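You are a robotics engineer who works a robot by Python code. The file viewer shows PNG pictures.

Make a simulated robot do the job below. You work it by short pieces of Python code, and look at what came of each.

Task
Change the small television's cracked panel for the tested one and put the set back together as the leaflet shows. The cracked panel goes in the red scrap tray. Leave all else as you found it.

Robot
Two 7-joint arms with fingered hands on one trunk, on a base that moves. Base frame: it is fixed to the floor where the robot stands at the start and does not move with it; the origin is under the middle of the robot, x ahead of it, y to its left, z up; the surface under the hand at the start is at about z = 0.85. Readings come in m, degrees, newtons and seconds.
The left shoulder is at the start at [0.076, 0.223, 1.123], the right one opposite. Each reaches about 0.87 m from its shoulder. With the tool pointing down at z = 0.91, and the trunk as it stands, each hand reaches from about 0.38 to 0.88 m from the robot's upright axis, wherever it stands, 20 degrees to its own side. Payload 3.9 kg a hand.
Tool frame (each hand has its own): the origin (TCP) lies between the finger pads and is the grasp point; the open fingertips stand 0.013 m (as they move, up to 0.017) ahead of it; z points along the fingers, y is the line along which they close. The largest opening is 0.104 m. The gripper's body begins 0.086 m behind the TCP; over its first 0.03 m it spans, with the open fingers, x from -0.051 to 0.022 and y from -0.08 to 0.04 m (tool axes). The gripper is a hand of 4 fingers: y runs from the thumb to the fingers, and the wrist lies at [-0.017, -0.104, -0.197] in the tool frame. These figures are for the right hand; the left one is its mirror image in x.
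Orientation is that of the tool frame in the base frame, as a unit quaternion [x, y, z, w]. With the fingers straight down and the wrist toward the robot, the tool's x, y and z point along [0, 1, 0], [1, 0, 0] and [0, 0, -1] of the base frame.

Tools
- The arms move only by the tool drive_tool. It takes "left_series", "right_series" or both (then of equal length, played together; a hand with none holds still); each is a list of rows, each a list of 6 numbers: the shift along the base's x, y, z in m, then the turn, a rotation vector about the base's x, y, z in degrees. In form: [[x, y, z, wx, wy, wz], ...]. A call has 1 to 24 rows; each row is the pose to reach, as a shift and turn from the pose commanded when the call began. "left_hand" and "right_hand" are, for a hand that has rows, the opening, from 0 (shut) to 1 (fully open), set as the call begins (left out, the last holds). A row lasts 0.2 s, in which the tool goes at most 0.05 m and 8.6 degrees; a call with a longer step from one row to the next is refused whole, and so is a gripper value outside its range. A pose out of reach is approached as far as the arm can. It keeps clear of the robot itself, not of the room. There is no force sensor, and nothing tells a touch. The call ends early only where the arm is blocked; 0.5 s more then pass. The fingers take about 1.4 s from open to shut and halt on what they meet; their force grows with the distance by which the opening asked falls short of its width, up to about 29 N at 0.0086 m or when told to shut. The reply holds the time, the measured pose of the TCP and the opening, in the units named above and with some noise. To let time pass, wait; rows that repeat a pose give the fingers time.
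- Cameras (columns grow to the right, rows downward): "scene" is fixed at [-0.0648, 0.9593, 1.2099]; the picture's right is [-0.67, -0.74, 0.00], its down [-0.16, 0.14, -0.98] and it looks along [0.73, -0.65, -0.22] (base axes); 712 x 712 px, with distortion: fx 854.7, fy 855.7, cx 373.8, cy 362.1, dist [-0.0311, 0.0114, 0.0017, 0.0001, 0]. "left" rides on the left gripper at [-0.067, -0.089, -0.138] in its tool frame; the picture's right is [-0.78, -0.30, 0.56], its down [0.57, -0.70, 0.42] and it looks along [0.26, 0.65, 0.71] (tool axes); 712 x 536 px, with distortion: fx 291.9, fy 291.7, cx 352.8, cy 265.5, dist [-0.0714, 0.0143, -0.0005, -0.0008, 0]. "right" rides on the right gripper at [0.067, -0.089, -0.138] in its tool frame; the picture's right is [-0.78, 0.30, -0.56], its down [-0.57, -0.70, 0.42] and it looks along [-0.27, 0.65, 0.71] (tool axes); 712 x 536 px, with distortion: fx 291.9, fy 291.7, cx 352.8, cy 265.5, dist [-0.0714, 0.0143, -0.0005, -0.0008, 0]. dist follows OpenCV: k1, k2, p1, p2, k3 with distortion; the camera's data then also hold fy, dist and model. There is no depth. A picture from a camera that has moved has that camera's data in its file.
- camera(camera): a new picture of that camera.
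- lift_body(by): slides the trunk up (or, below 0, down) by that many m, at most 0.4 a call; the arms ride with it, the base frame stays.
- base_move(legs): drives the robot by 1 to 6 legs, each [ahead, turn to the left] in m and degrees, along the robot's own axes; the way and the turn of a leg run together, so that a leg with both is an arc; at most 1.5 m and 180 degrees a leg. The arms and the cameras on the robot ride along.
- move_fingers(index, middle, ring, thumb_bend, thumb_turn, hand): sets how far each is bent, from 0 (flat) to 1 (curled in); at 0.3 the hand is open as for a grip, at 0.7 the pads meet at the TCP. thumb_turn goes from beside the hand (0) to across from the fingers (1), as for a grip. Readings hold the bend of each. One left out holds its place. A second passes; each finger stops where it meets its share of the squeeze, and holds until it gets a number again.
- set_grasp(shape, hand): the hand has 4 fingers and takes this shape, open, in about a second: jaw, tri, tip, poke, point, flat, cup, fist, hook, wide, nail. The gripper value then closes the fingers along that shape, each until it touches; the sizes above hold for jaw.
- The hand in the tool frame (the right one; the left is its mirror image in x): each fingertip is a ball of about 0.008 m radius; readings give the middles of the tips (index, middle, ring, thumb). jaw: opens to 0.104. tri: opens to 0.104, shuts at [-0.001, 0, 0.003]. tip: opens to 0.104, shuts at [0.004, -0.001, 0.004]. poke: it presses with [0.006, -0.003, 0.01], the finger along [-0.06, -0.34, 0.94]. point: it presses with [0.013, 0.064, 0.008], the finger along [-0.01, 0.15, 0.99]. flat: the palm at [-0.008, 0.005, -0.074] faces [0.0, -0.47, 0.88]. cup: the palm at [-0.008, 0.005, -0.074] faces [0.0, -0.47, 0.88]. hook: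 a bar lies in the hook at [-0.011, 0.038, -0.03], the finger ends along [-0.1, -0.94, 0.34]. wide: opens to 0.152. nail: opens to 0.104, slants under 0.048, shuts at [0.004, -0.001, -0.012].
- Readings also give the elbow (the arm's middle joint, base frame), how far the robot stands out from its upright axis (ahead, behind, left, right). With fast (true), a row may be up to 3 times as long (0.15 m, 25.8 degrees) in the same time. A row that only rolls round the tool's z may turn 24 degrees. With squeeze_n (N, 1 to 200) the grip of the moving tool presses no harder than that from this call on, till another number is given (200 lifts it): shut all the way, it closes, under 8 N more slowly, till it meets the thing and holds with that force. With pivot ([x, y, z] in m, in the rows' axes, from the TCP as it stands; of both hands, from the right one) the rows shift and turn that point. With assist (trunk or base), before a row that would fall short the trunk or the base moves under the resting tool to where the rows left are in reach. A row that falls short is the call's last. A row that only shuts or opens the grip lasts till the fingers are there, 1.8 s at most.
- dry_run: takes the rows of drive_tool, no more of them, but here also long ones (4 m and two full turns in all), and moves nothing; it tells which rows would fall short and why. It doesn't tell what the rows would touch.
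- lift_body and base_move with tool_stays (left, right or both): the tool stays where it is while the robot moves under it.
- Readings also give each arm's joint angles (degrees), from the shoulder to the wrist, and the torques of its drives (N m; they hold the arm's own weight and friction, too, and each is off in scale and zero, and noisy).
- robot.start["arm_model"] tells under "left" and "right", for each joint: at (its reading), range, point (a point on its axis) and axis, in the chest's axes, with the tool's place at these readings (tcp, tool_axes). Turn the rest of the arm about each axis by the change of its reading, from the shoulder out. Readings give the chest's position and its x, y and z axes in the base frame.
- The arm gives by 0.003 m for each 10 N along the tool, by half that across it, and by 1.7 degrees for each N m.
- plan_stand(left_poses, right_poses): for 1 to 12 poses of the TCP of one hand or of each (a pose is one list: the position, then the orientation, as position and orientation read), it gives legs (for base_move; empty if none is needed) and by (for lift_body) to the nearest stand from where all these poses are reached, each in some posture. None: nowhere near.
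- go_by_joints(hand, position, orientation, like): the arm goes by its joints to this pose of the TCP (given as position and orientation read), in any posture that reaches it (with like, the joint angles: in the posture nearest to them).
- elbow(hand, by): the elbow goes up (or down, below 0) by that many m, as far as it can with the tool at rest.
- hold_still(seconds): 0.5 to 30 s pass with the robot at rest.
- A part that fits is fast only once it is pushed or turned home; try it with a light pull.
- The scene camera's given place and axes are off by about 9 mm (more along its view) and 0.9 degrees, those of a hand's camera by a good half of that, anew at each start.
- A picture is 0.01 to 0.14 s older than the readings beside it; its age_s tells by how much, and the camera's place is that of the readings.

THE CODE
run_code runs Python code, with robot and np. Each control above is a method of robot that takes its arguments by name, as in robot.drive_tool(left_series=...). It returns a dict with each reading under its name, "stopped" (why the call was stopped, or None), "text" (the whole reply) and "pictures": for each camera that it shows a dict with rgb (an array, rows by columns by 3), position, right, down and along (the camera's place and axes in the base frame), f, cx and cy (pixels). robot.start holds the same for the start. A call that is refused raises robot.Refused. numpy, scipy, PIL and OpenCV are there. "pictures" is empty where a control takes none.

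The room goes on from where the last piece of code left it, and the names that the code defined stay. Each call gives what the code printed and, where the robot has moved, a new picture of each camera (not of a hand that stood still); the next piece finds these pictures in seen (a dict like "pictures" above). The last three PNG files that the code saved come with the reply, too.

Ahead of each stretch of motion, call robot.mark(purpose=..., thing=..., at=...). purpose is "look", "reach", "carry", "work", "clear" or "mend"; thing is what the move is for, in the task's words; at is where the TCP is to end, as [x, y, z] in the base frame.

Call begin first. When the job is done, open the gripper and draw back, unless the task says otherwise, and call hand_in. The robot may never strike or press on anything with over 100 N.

Request:
begin()

```text
The code runs in /workdir/runs/start0.
time_s: 0.0
left_position: [0.4548, 0.4383, 1.2028]
left_orientation: [0.707, 0.707, 0.0, 0.0]
left_width: 0.1041
left_shape: jaw
left_bend: [0.3, 0.3, 0.3, 0.3, 0.98]
left_fingertips: [[-0.0121, 0.0597, 0.0035], [0.0106, 0.0601, 0.0036], [0.0348, 0.0592, 0.0005], [-0.0001, -0.0596, 0.0005]]
left_joint angles: [15.7, 87.6, 33.3, 111.8, 90.0, -102.2, 24.5]
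left_joint torques: [7.99, 11.77, 6.84, -0.75, -0.89, 0.71, 0.09]
left_elbow: [0.1226, 0.5081, 1.1348]
right_position: [0.5049, -0.0089, 1.0785]
right_orientation: [0.707, 0.707, 0.001, 0.001]
right_width: 0.104
right_shape: jaw
right_bend: [0.3, 0.3, 0.3, 0.3, 0.98]
right_fingertips: [[0.0116, 0.0595, 0.0034], [-0.0107, 0.0593, 0.0044], [-0.0348, 0.0592, 0.0006], [0.0001, -0.0603, 0.0017]]
right_joint angles: [89.8, 52.9, -54.5, 106.1, -109.9, 95.5, -111.5]
right_joint torques: [15.57, 5.0, 9.01, -3.09, -0.23, -0.34, 0.01]
right_elbow: [0.34, -0.355, 1.2051]
trunk travel left (down, up): [-0.575, 0.365]
robot x, y, heading: [-0.0022, -0.0004, -0.2]
stands out: [0.583, 0.235, 0.576, 0.423]
chest position: [0.0011, 0.0, 1.1225]
chest axes: [[1.0, 0.0, -0.0002], [0.0, 1.0, -0.0001], [0.0002, 0.0001, 1.0]]
at 0 s; pictures: scene, right, left
```

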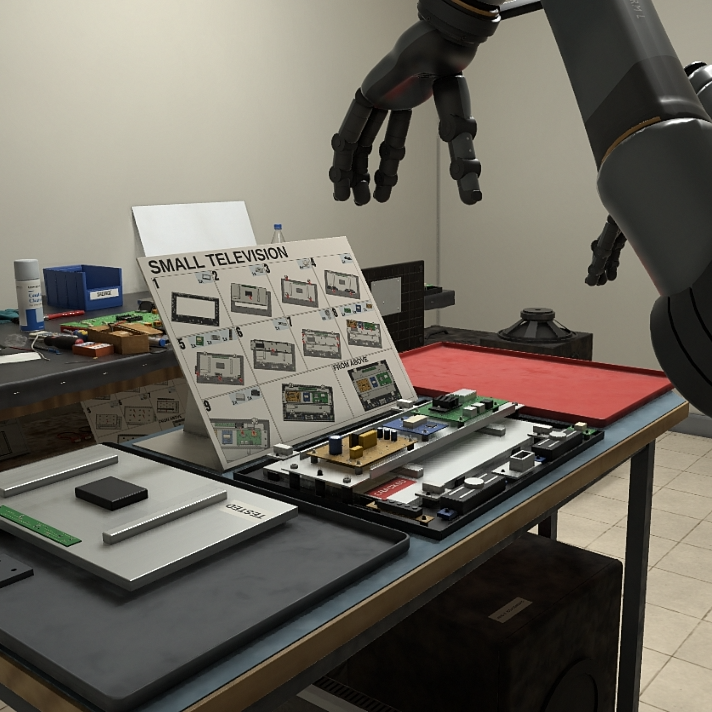

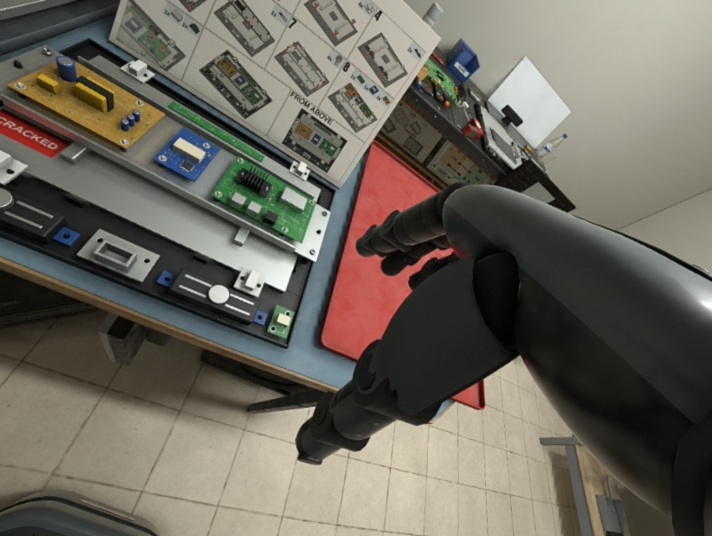

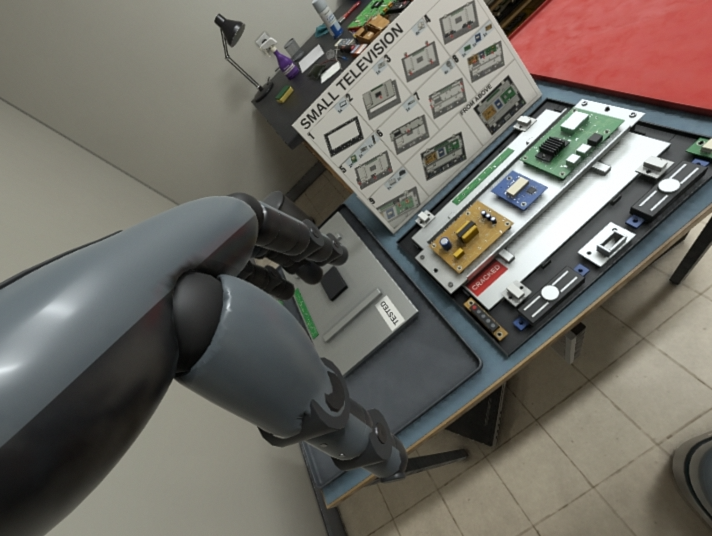

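```python
import numpy as np, cv2, os, json
from PIL import Image
print(os.getcwd(), os.listdir('.'))
S=robot.start
print(S.keys())
for k,v in S['pictures'].items():
    print(k,{a:b for a,b in v.items() if a!='rgb'})
print(json.dumps(S['arm_model'],default=str))
def crop(img,x0,y0,x1,y1,s,name):
    im=Image.fromarray(np.asarray(img)[y0:y1,x0:x1]).resize((int((x1-x0)*s),int((y1-y0)*s)),Image.LANCZOS); im.save(name)
P=S['pictures']
crop(P['scene']['rgb'],130,220,430,480,4,'a.png')
crop(P['scene']['rgb'],220,370,620,560,3.5,'b.png')
crop(P['scene']['rgb'],0,420,420,712,3,'c.png')
```

```text
/workdir/runs/start0 ['now.json', '.link', '.new', '.mark', '.shown', 'printed.txt', 'pics']
dict_keys(['stopped', 'text', 'time_s', 'left_position', 'left_orientation', 'left_width', 'left_shape', 'left_bend', 'left_fingertips', 'left_joint angles', 'left_joint torques', 'left_elbow', 'right_position', 'right_orientation', 'right_width', 'right_shape', 'right_bend', 'right_fingertips', 'right_joint angles', 'right_joint torques', 'right_elbow', 'trunk travel left (down, up)', 'robot x, y, heading', 'stands out', 'chest position', 'chest axes', 'pictures', 'arm_model'])
scene {'position': array([-0.0648,  0.9593,  1.2099]), 'right': array([-0.6692, -0.7431,  0.    ]), 'down': array([-0.1601,  0.1442, -0.9765]), 'along': array([ 0.7256, -0.6535, -0.2155]), 'f': 854.7, 'cx': 373.8, 'cy': 362.1, 'fy': 855.7, 'dist': array([-0.0311,  0.0114,  0.0017,  0.0001,  0.    ]), 'model': 'radial', 'age_s': 0.086}
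right {'position': array([0.4186, 0.0574, 1.2158]), 'right': array([ 0.2967, -0.7749,  0.5581]), 'down': array([-0.7015, -0.5734, -0.4232]), 'along': array([ 0.6479, -0.2659, -0.7138]), 'f': 291.9, 'cx': 352.8, 'cy': 265.5, 'fy': 291.7, 'dist': array([-0.0714,  0.0143, -0.0005, -0.0008,  0.    ]), 'model': 'radial', 'age_s': 0.018}
left {'position': array([0.3663, 0.371 , 1.3402]), 'right': array([-0.2956, -0.7757, -0.5576]), 'down': array([-0.7015,  0.5725, -0.4245]), 'along': array([ 0.6485,  0.2658, -0.7134]), 'f': 291.9, 'cx': 352.8, 'cy': 265.5, 'fy': 291.7, 'dist': array([-0.0714,  0.0143, -0.0005, -0.0008,  0.    ]), 'model': 'radial', 'age_s': 0.022}
{"left": {"at": [15.73, 87.59, 33.26, 111.85, 89.99, -102.18, 24.54], "range": [[-66.0, 170.0], [-23.0, 147.0], [-147.0, 147.0], [2.0, 144.0], [-164.0, 164.0], [-115.0, 115.0], [-172.0, 172.0]], "point": [[0.0698, 0.1534, 0.0001], [0.0754, 0.2227, 0.0008], [0.0833, 0.309, -0.0017], [0.1215, 0.5094, 0.0144], [0.195, 0.4922, 0.0986], [0.3505, 0.4541, 0.2771], [0.3836, 0.4541, 0.2332]], "axis": [[0.0, -0.9553, -0.2956], [0.9625, -0.0801, 0.2591], [-0.0909, -0.9954, 0.0299], [0.7416, -0.0877, -0.6651], [-0.5831, 0.406, -0.7037], [-0.3316, -0.9097, -0.2501], [-0.6019, -0.0001, 0.7986]], "slides": [false, false, false, false, false, false, false], "tcp": [0.455, 0.4373, 0.0806], "tool_axes": [[0.0, 1.0, 0.0001], [1.0, 0.0, 0.0001], [0.0001, 0.0001, -1.0]]}, "right": {"at": [89.8, 52.94, -54.53, 106.11, -109.95, 95.5, -111.53], "range": [[-66.0, 170.0], [-23.0, 147.0], [-147.0, 147.0], [2.0, 144.0], [-164.0, 164.0], [-115.0, 115.0], [-172.0, 172.0]], "point": [[0.0698, -0.1537, 0.0001], [0.0904, -0.2171, 0.0196], [0.1608, -0.2656, 0.0344], [0.3393, -0.3549, 0.0794], [0.392, -0.2632, 0.1196], [0.4004, -0.0261, 0.1538], [0.4335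, -0.0261, 0.1099]], "axis": [[0.0, -0.9554, 0.2954], [-0.0034, -0.2954, -0.9554], [0.8116, -0.559, 0.17], [-0.3363, -0.209, 0.9183], [0.2338, 0.926, 0.2964], [-0.7428, 0.3668, -0.5601], [0.602, 0.0001, -0.7985]], "slides": [false, false, false, false, false, false, false], "tcp": [0.5049, -0.0092, -0.0427], "tool_axes": [[-0.0001, 1.0, 0.0], [1.0, 0.0001, 0.0003], [0.0003, 0.0, -1.0]]}}
at 0 s; pictures: a.png, b.png, c.png
```

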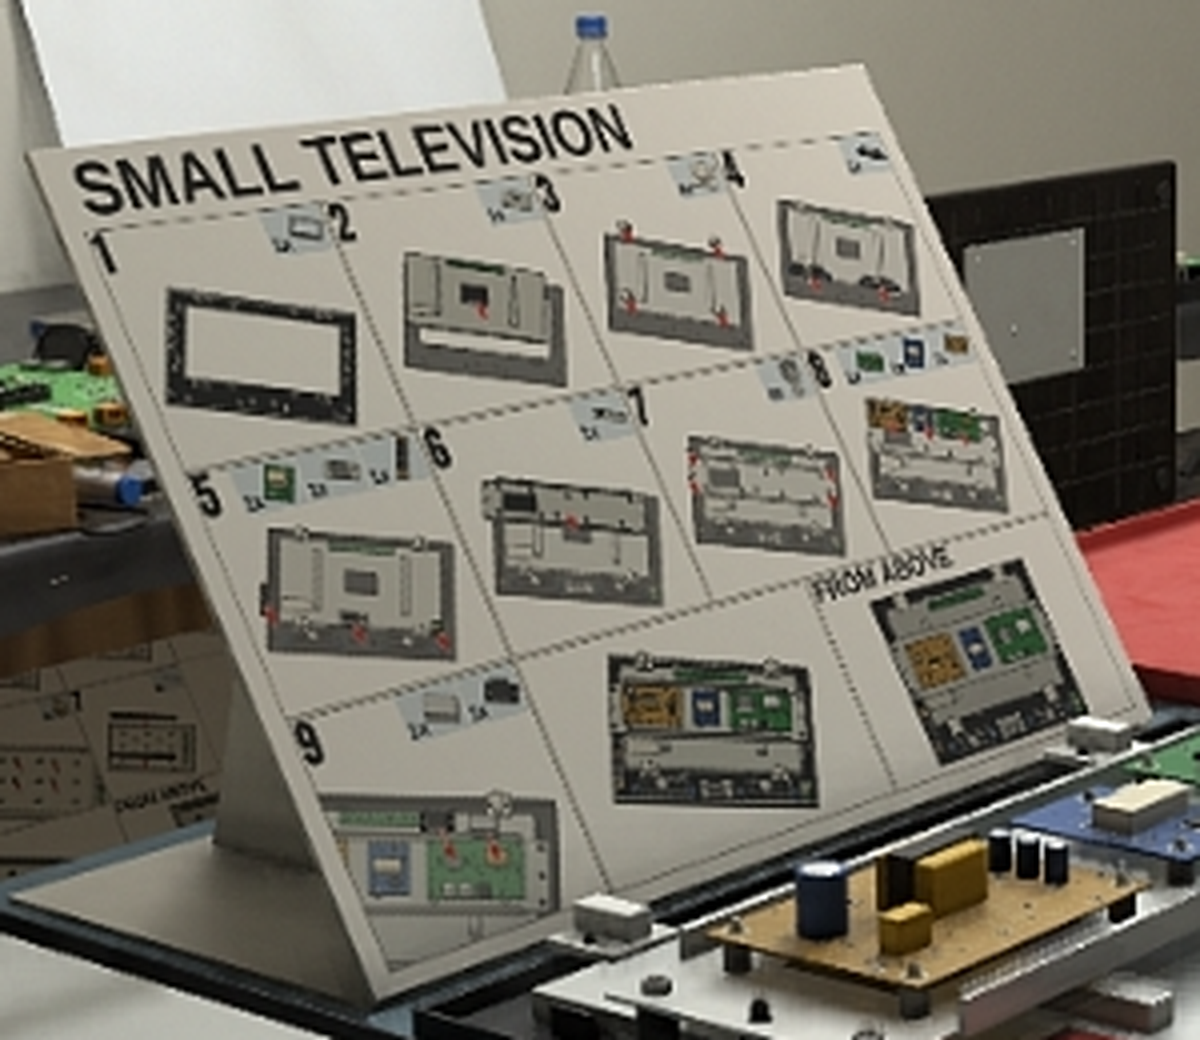

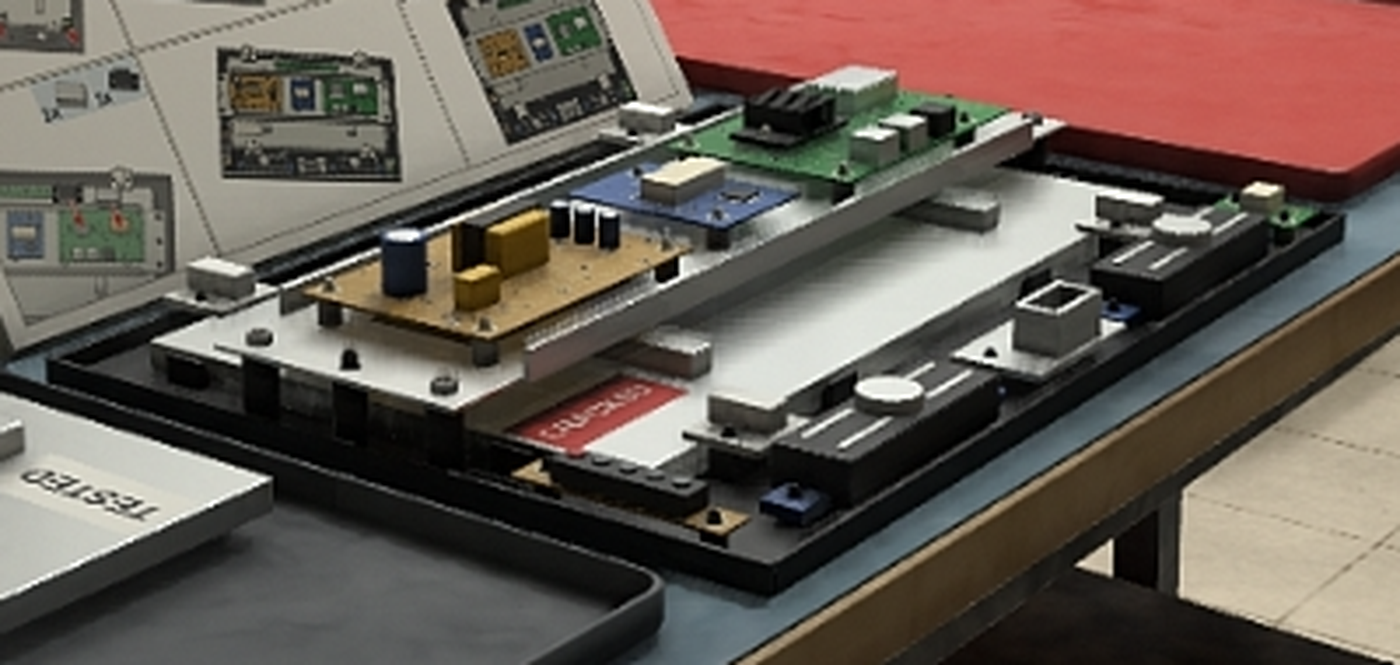

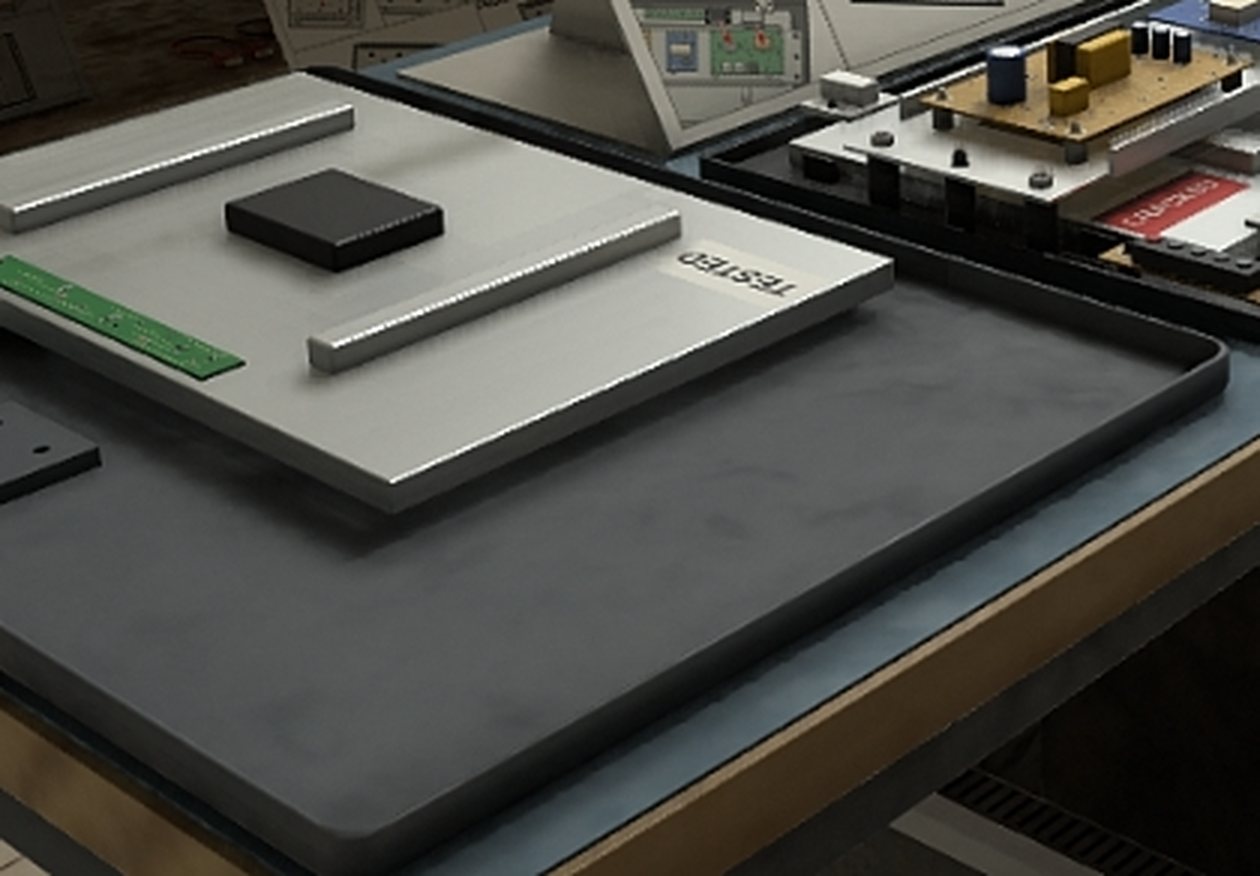

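```python
import time
def grab(cam,n=6):
    acc=None
    for i in range(n):
        r=robot.camera(camera=cam); p=r['pictures'][cam]
        a=p['rgb'].astype(np.float32)
        acc=a if acc is None else acc+a
    p=dict(p); p['rgb']=np.clip(acc/n+0.5,0,255).astype(np.uint8); p['f32']=acc/n
    return p
t=time.time()
P0={c:grab(c,8) for c in ['scene','left','right']}
print(time.time()-t)
crop(P0['right']['rgb'],100,0,450,200,4,'a.png')
crop(P0['right']['rgb'],0,30,350,360,3.5,'b.png')
crop(P0['left']['rgb'],380,70,712,370,4,'c.png')
print(os.listdir('pics')[:10])
```

```text
12.028656244277954
['001_scene.png', '021_right.json', '014_left.png', '001_right.png', '009_scene.png', '000_scene.png', '000_left.json', '016_left.json', '006_scene.png', '018_right.png']
at 0 s; pictures: a.png, b.png, c.png
```

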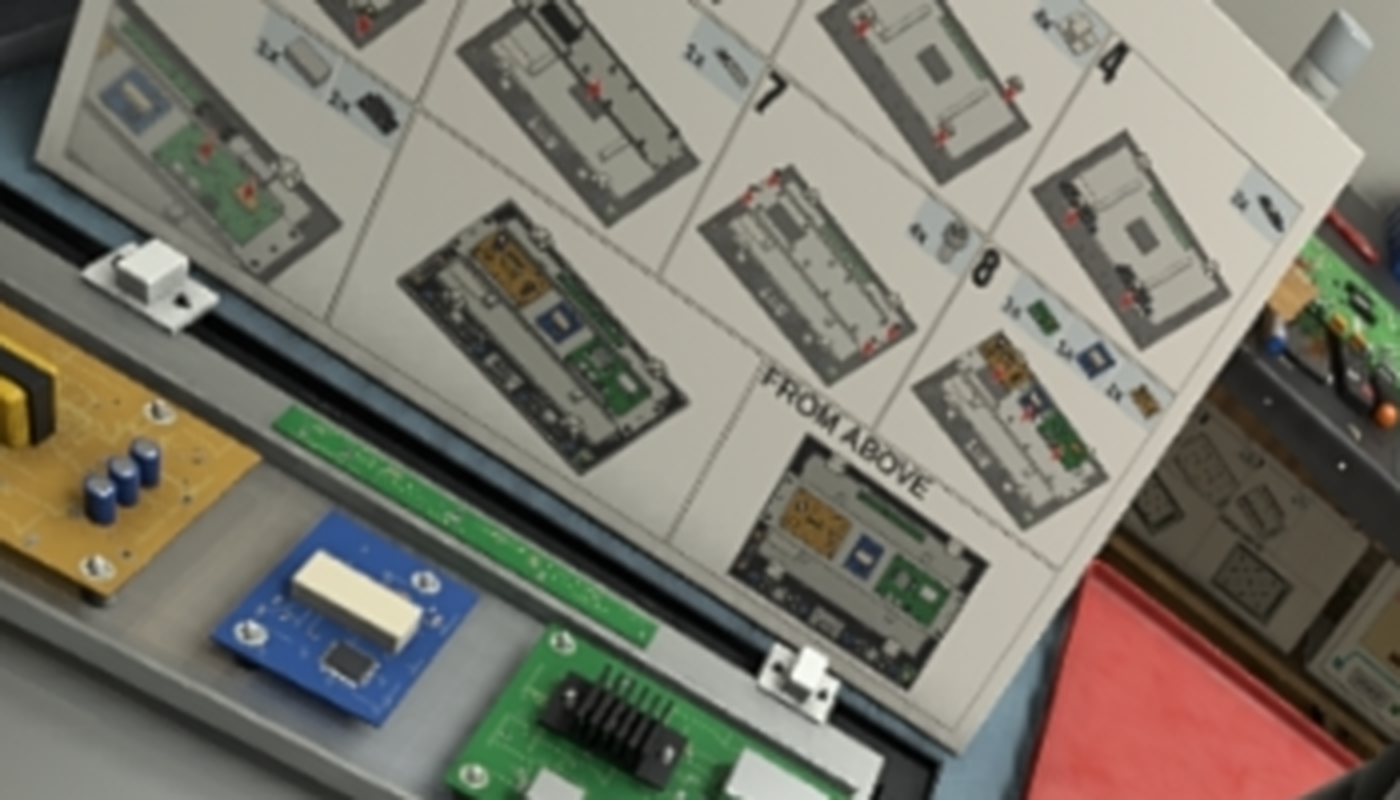

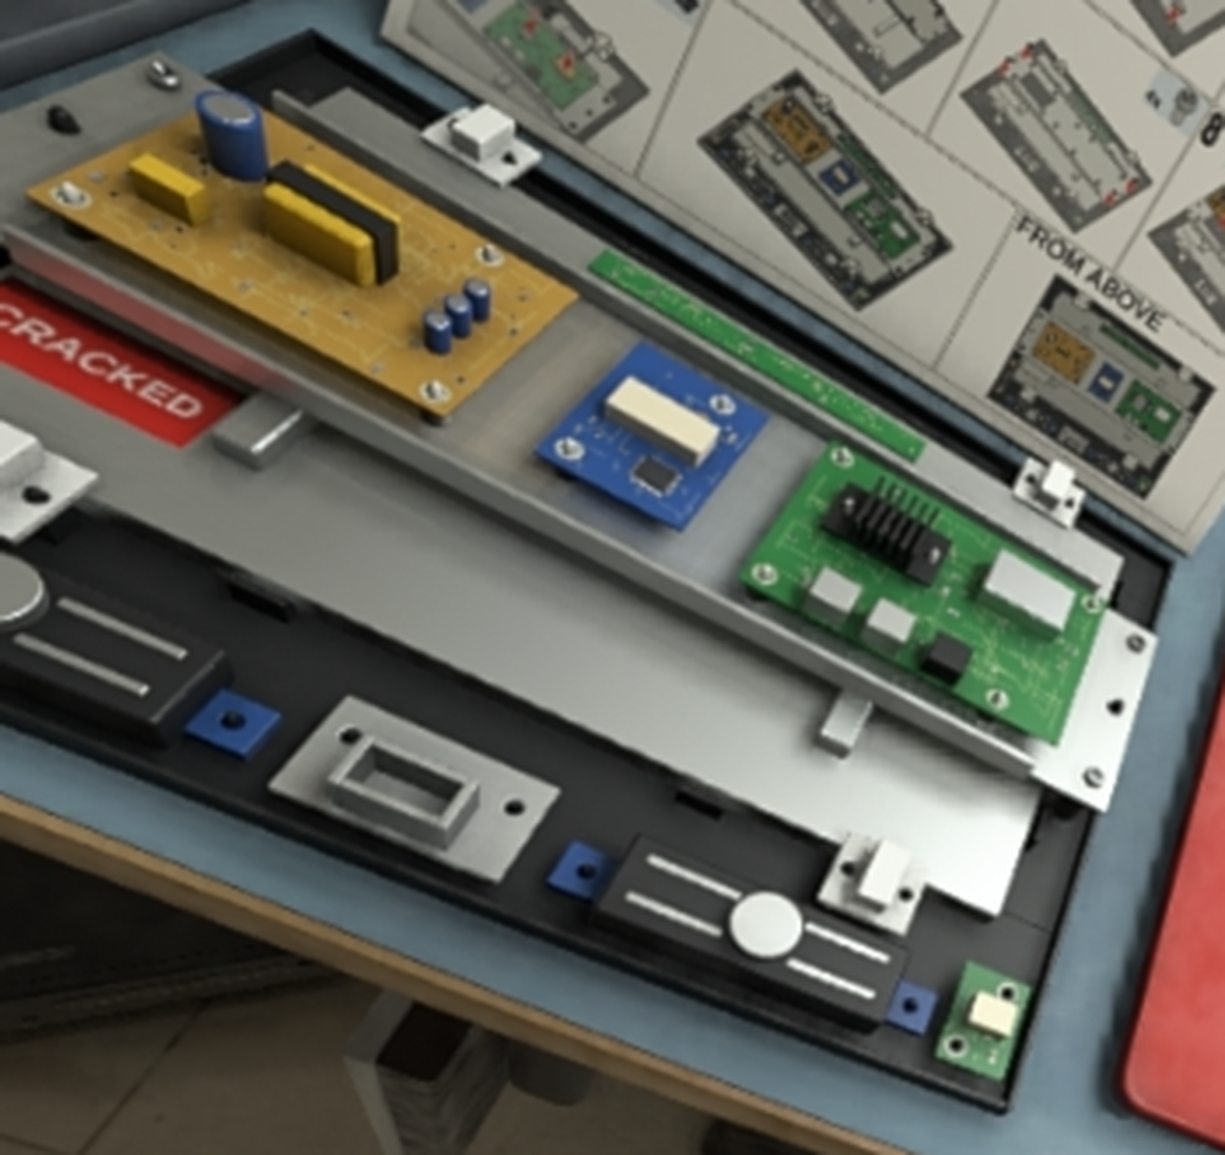

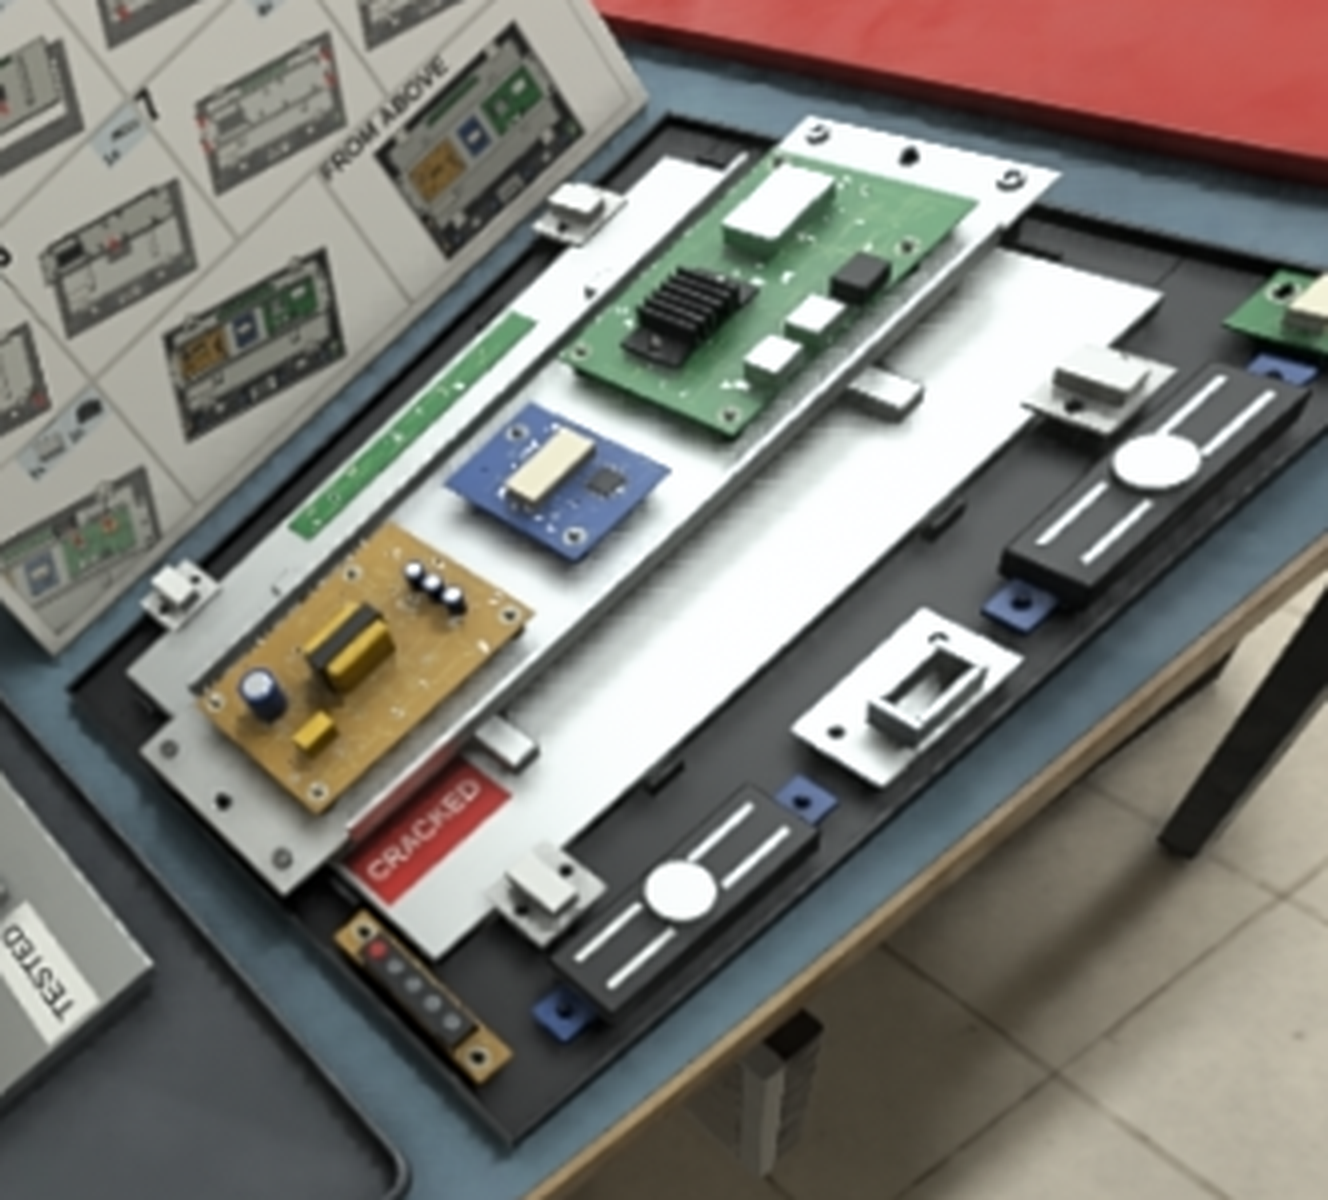

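```python
from scipy.spatial.transform import Rotation as Rot
from scipy.optimize import least_squares
def camR(p): return np.array([p['right'],p['down'],p['along']],float)
def Kmat(p): return np.array([[p['f'],0,p['cx']],[0,p['fy'],p['cy']],[0,0,1.]])
def proj(p,X):
    X=np.asarray(X,float); sh=X.shape[:-1]
    Y=(X.reshape(-1,3)-p['position'])@camR(p).T
    x=Y[:,0]/Y[:,2]; y=Y[:,1]/Y[:,2]
    k1,k2,p1,p2,k3=p['dist']; r2=x*x+y*y
    d=1+k1*r2+k2*r2**2+k3*r2**3
    xd=x*d+2*p1*x*y+p2*(r2+2*x*x); yd=y*d+p1*(r2+2*y*y)+2*p2*x*y
    uv=np.stack([p['f']*xd+p['cx'],p['fy']*yd+p['cy']],-1)
    uv[Y[:,2]<=0.01]=-1e4
    return uv.reshape(sh+(2,))
def ray(p,uv):
    uv=np.asarray(uv,float).reshape(-1,1,2)
    n=cv2.undistortPointsIter(uv,Kmat(p),np.array(p['dist'],float),None,None,(3,50,1e-10)).reshape(-1,2)
    d=np.c_[n,np.ones(len(n))]@camR(p)
    return d/np.linalg.norm(d,axis=1,keepdims=True)
def onz(p,uv,z):
    d=ray(p,uv); t=(z-p['position'][2])/d[:,2]
    return np.squeeze(p['position']+d*t[:,None])
def tri(obs):
    A=np.zeros((3,3));b=np.zeros(3)
    for p,uv in obs:
        d=ray(p,uv)[0]; M=np.eye(3)-np.outer(d,d); A+=M; b+=M@p['position']
    X=np.linalg.solve(A,b)
    return X,[np.round(proj(p,X)-np.array(uv),1) for p,uv in obs]
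def ortho(p,z,x0,x1,y0,y1,res,name=None,grid=0.05,gain=1.0):
    # picture: up = +x, left = +y
    W=int(round((y1-y0)/res));H=int(round((x1-x0)/res))
    yy,xx=np.meshgrid(y1-(np.arange(W)+.5)*res,x1-(np.arange(H)+.5)*res)
    uv=proj(p,np.stack([xx,yy,np.full_like(xx,z)],-1)).astype(np.float32)
    im=cv2.remap(p['rgb'],uv[...,0],uv[...,1],cv2.INTER_CUBIC)
    if gain!=1: im=np.clip(255*(im/255.)**(1/gain),0,255).astype(np.uint8)
    if grid:
        for x in np.arange(np.ceil(x0/grid)*grid,x1,grid):
            v=int((x1-x)/res); cv2.line(im,(0,v),(12,v),(255,255,0),1); cv2.putText(im,'%.3f'%x,(14,v+4),0,0.4,(255,255,0),1)
            for y in np.arange(np.ceil(y0/grid)*grid,y1,grid):
                u=int((y1-y)/res); cv2.drawMarker(im,(u,v),(255,0,255),0,7,1)
        for y in np.arange(np.ceil(y0/grid)*grid,y1,grid):
            u=int((y1-y)/res); cv2.line(im,(u,0),(u,12),(255,255,0),1); cv2.putText(im,'%.3f'%y,(u-18,24),0,0.4,(255,255,0),1)
    if name: Image.fromarray(im).save(name)
    return im
# leaflet corners in scene
src=np.float32([[130+27/4,220+152/4],[130+865/4,220+66/4],[130+1160/4,220+725/4],[130+375/4,220+1000/4]])
dst=np.float32([[0,0],[1500,0],[1500,1150],[0,1150]])
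Hm=cv2.getPerspectiveTransform(src,dst)
Image.fromarray(cv2.warpPerspective(P0['scene']['rgb'],Hm,(1500,1150),flags=cv2.INTER_LANCZOS4)).save('a.png')
ortho(P0['left'],0.87,0.3,1.0,-0.6,0.9,0.001,'b.png',0.1)
ortho(P0['scene'],0.87,0.3,1.0,-0.6,0.9,0.001,'c.png',0.1)
```

```text
at 0 s; pictures: a.png, b.png, c.png
```

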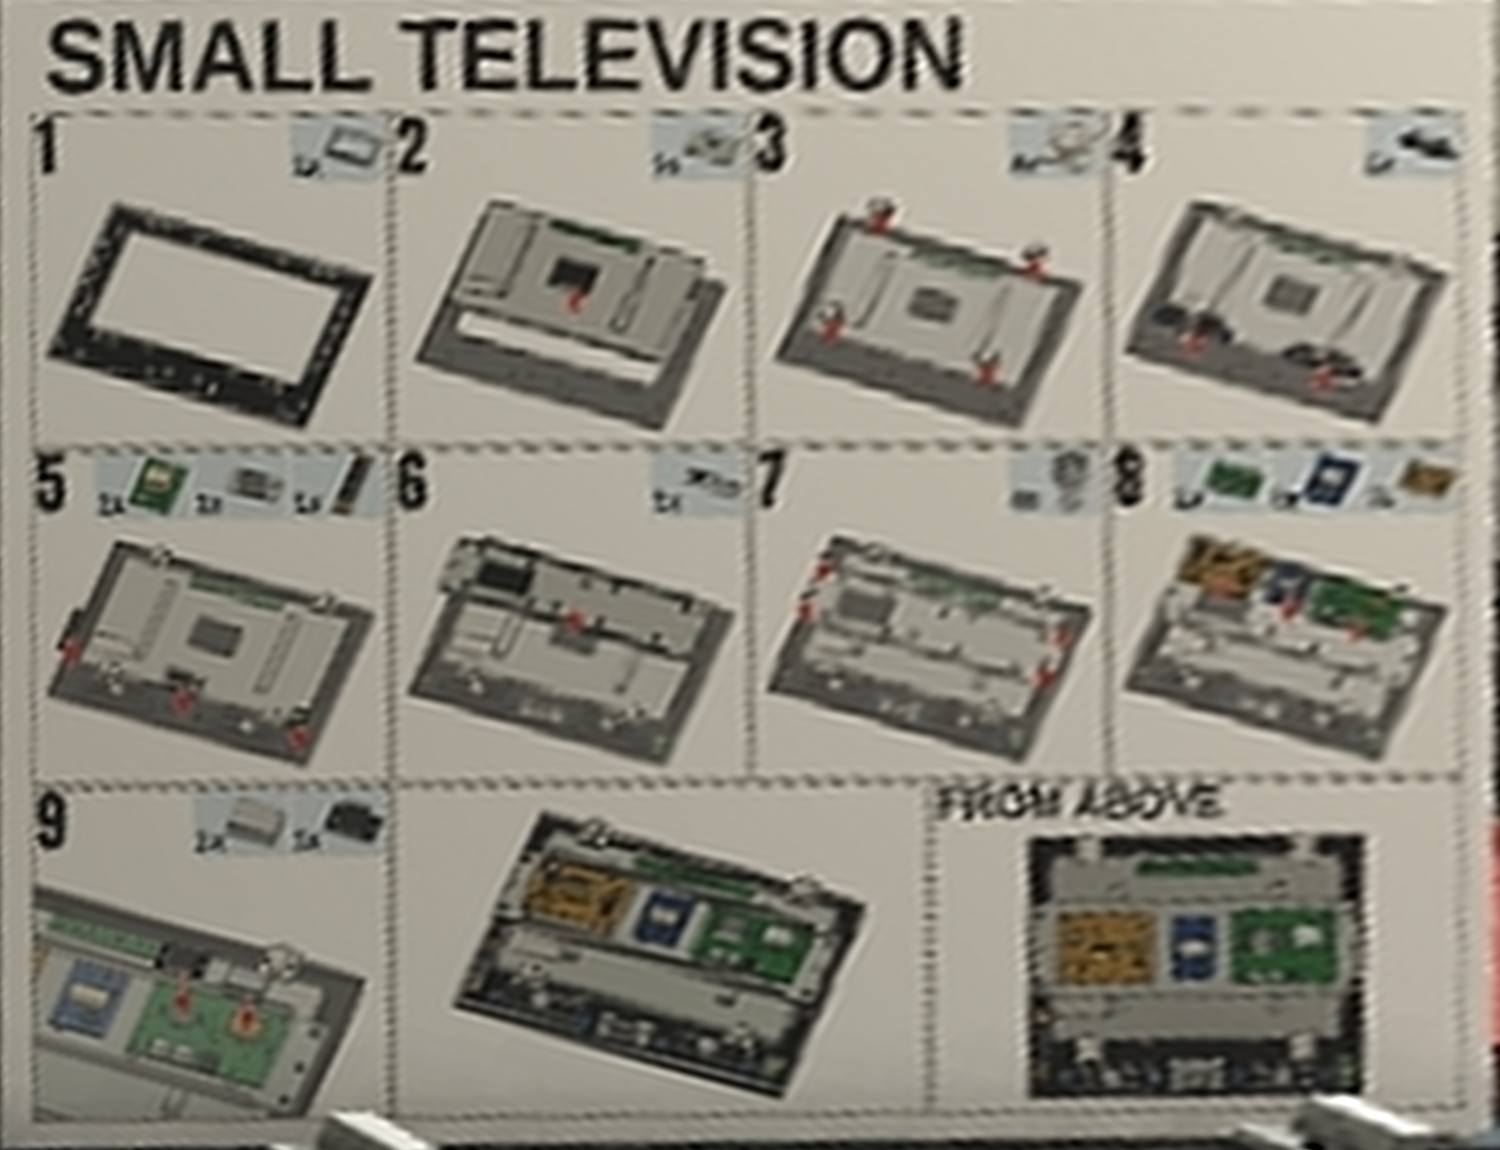

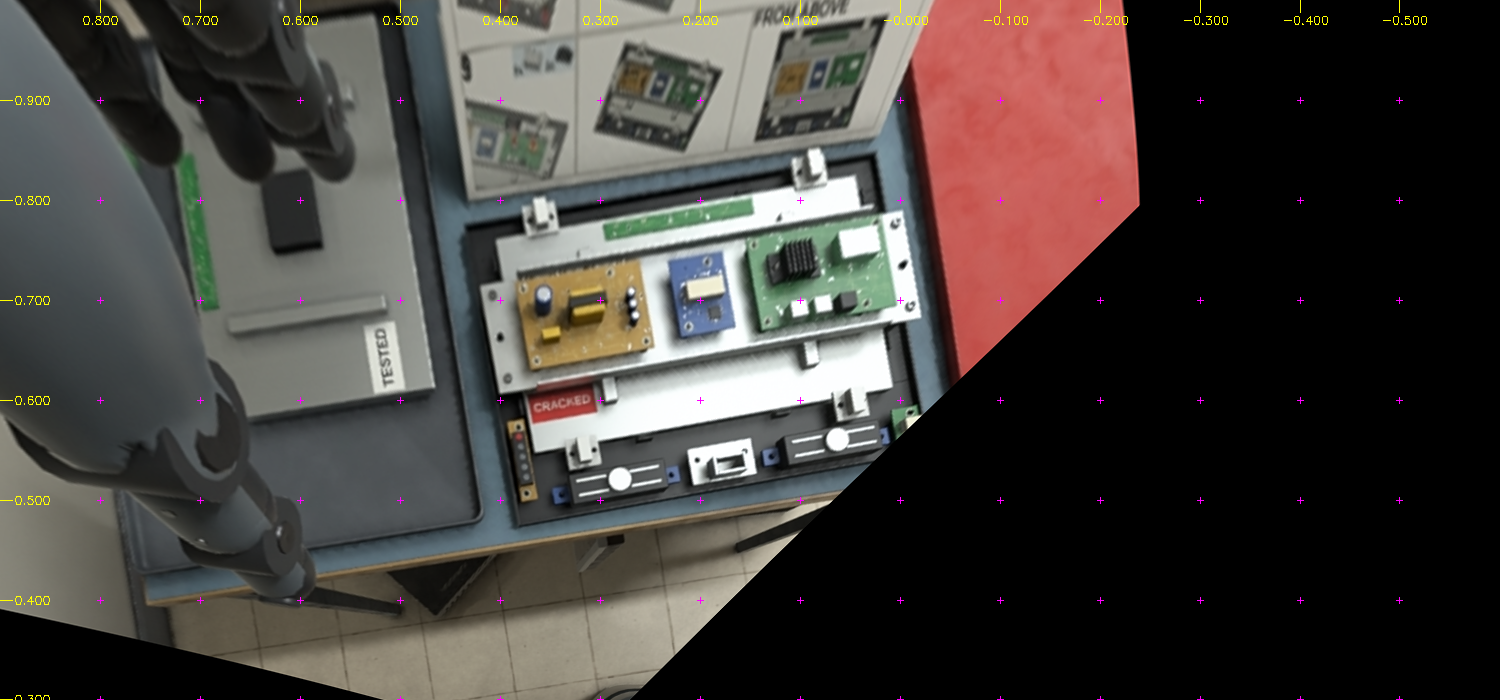

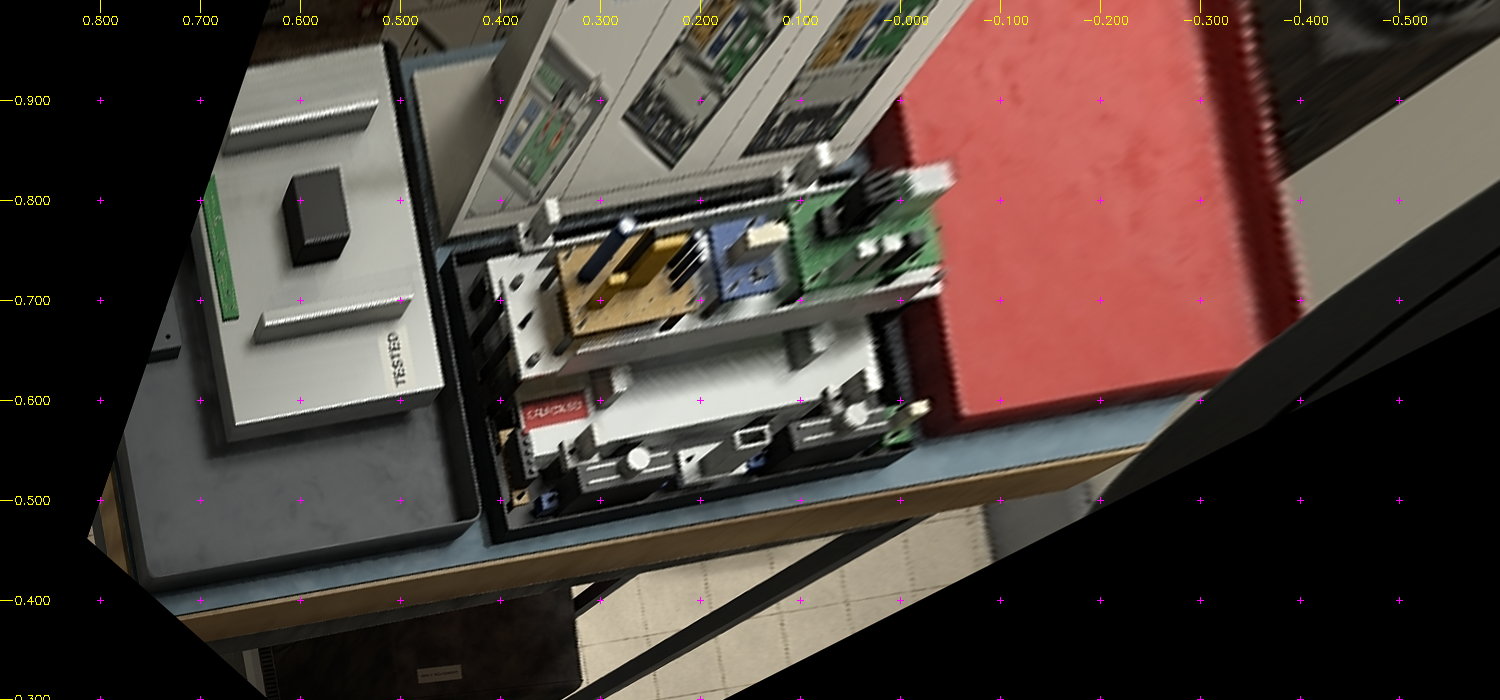

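```python
def gam(im,g): return np.clip(255*(im/255.)**(1/g),0,255).astype(np.uint8)
crop(gam(P0['left']['rgb'],1.5),200,170,500,520,3.5,'a.png')
crop(gam(P0['scene']['rgb'],1.4),230,420,400,530,8,'b.png')
crop(gam(P0['scene']['rgb'],1.4),430,380,620,540,7,'c.png')
```

```text
at 0 s; pictures: a.png, b.png, c.png
```

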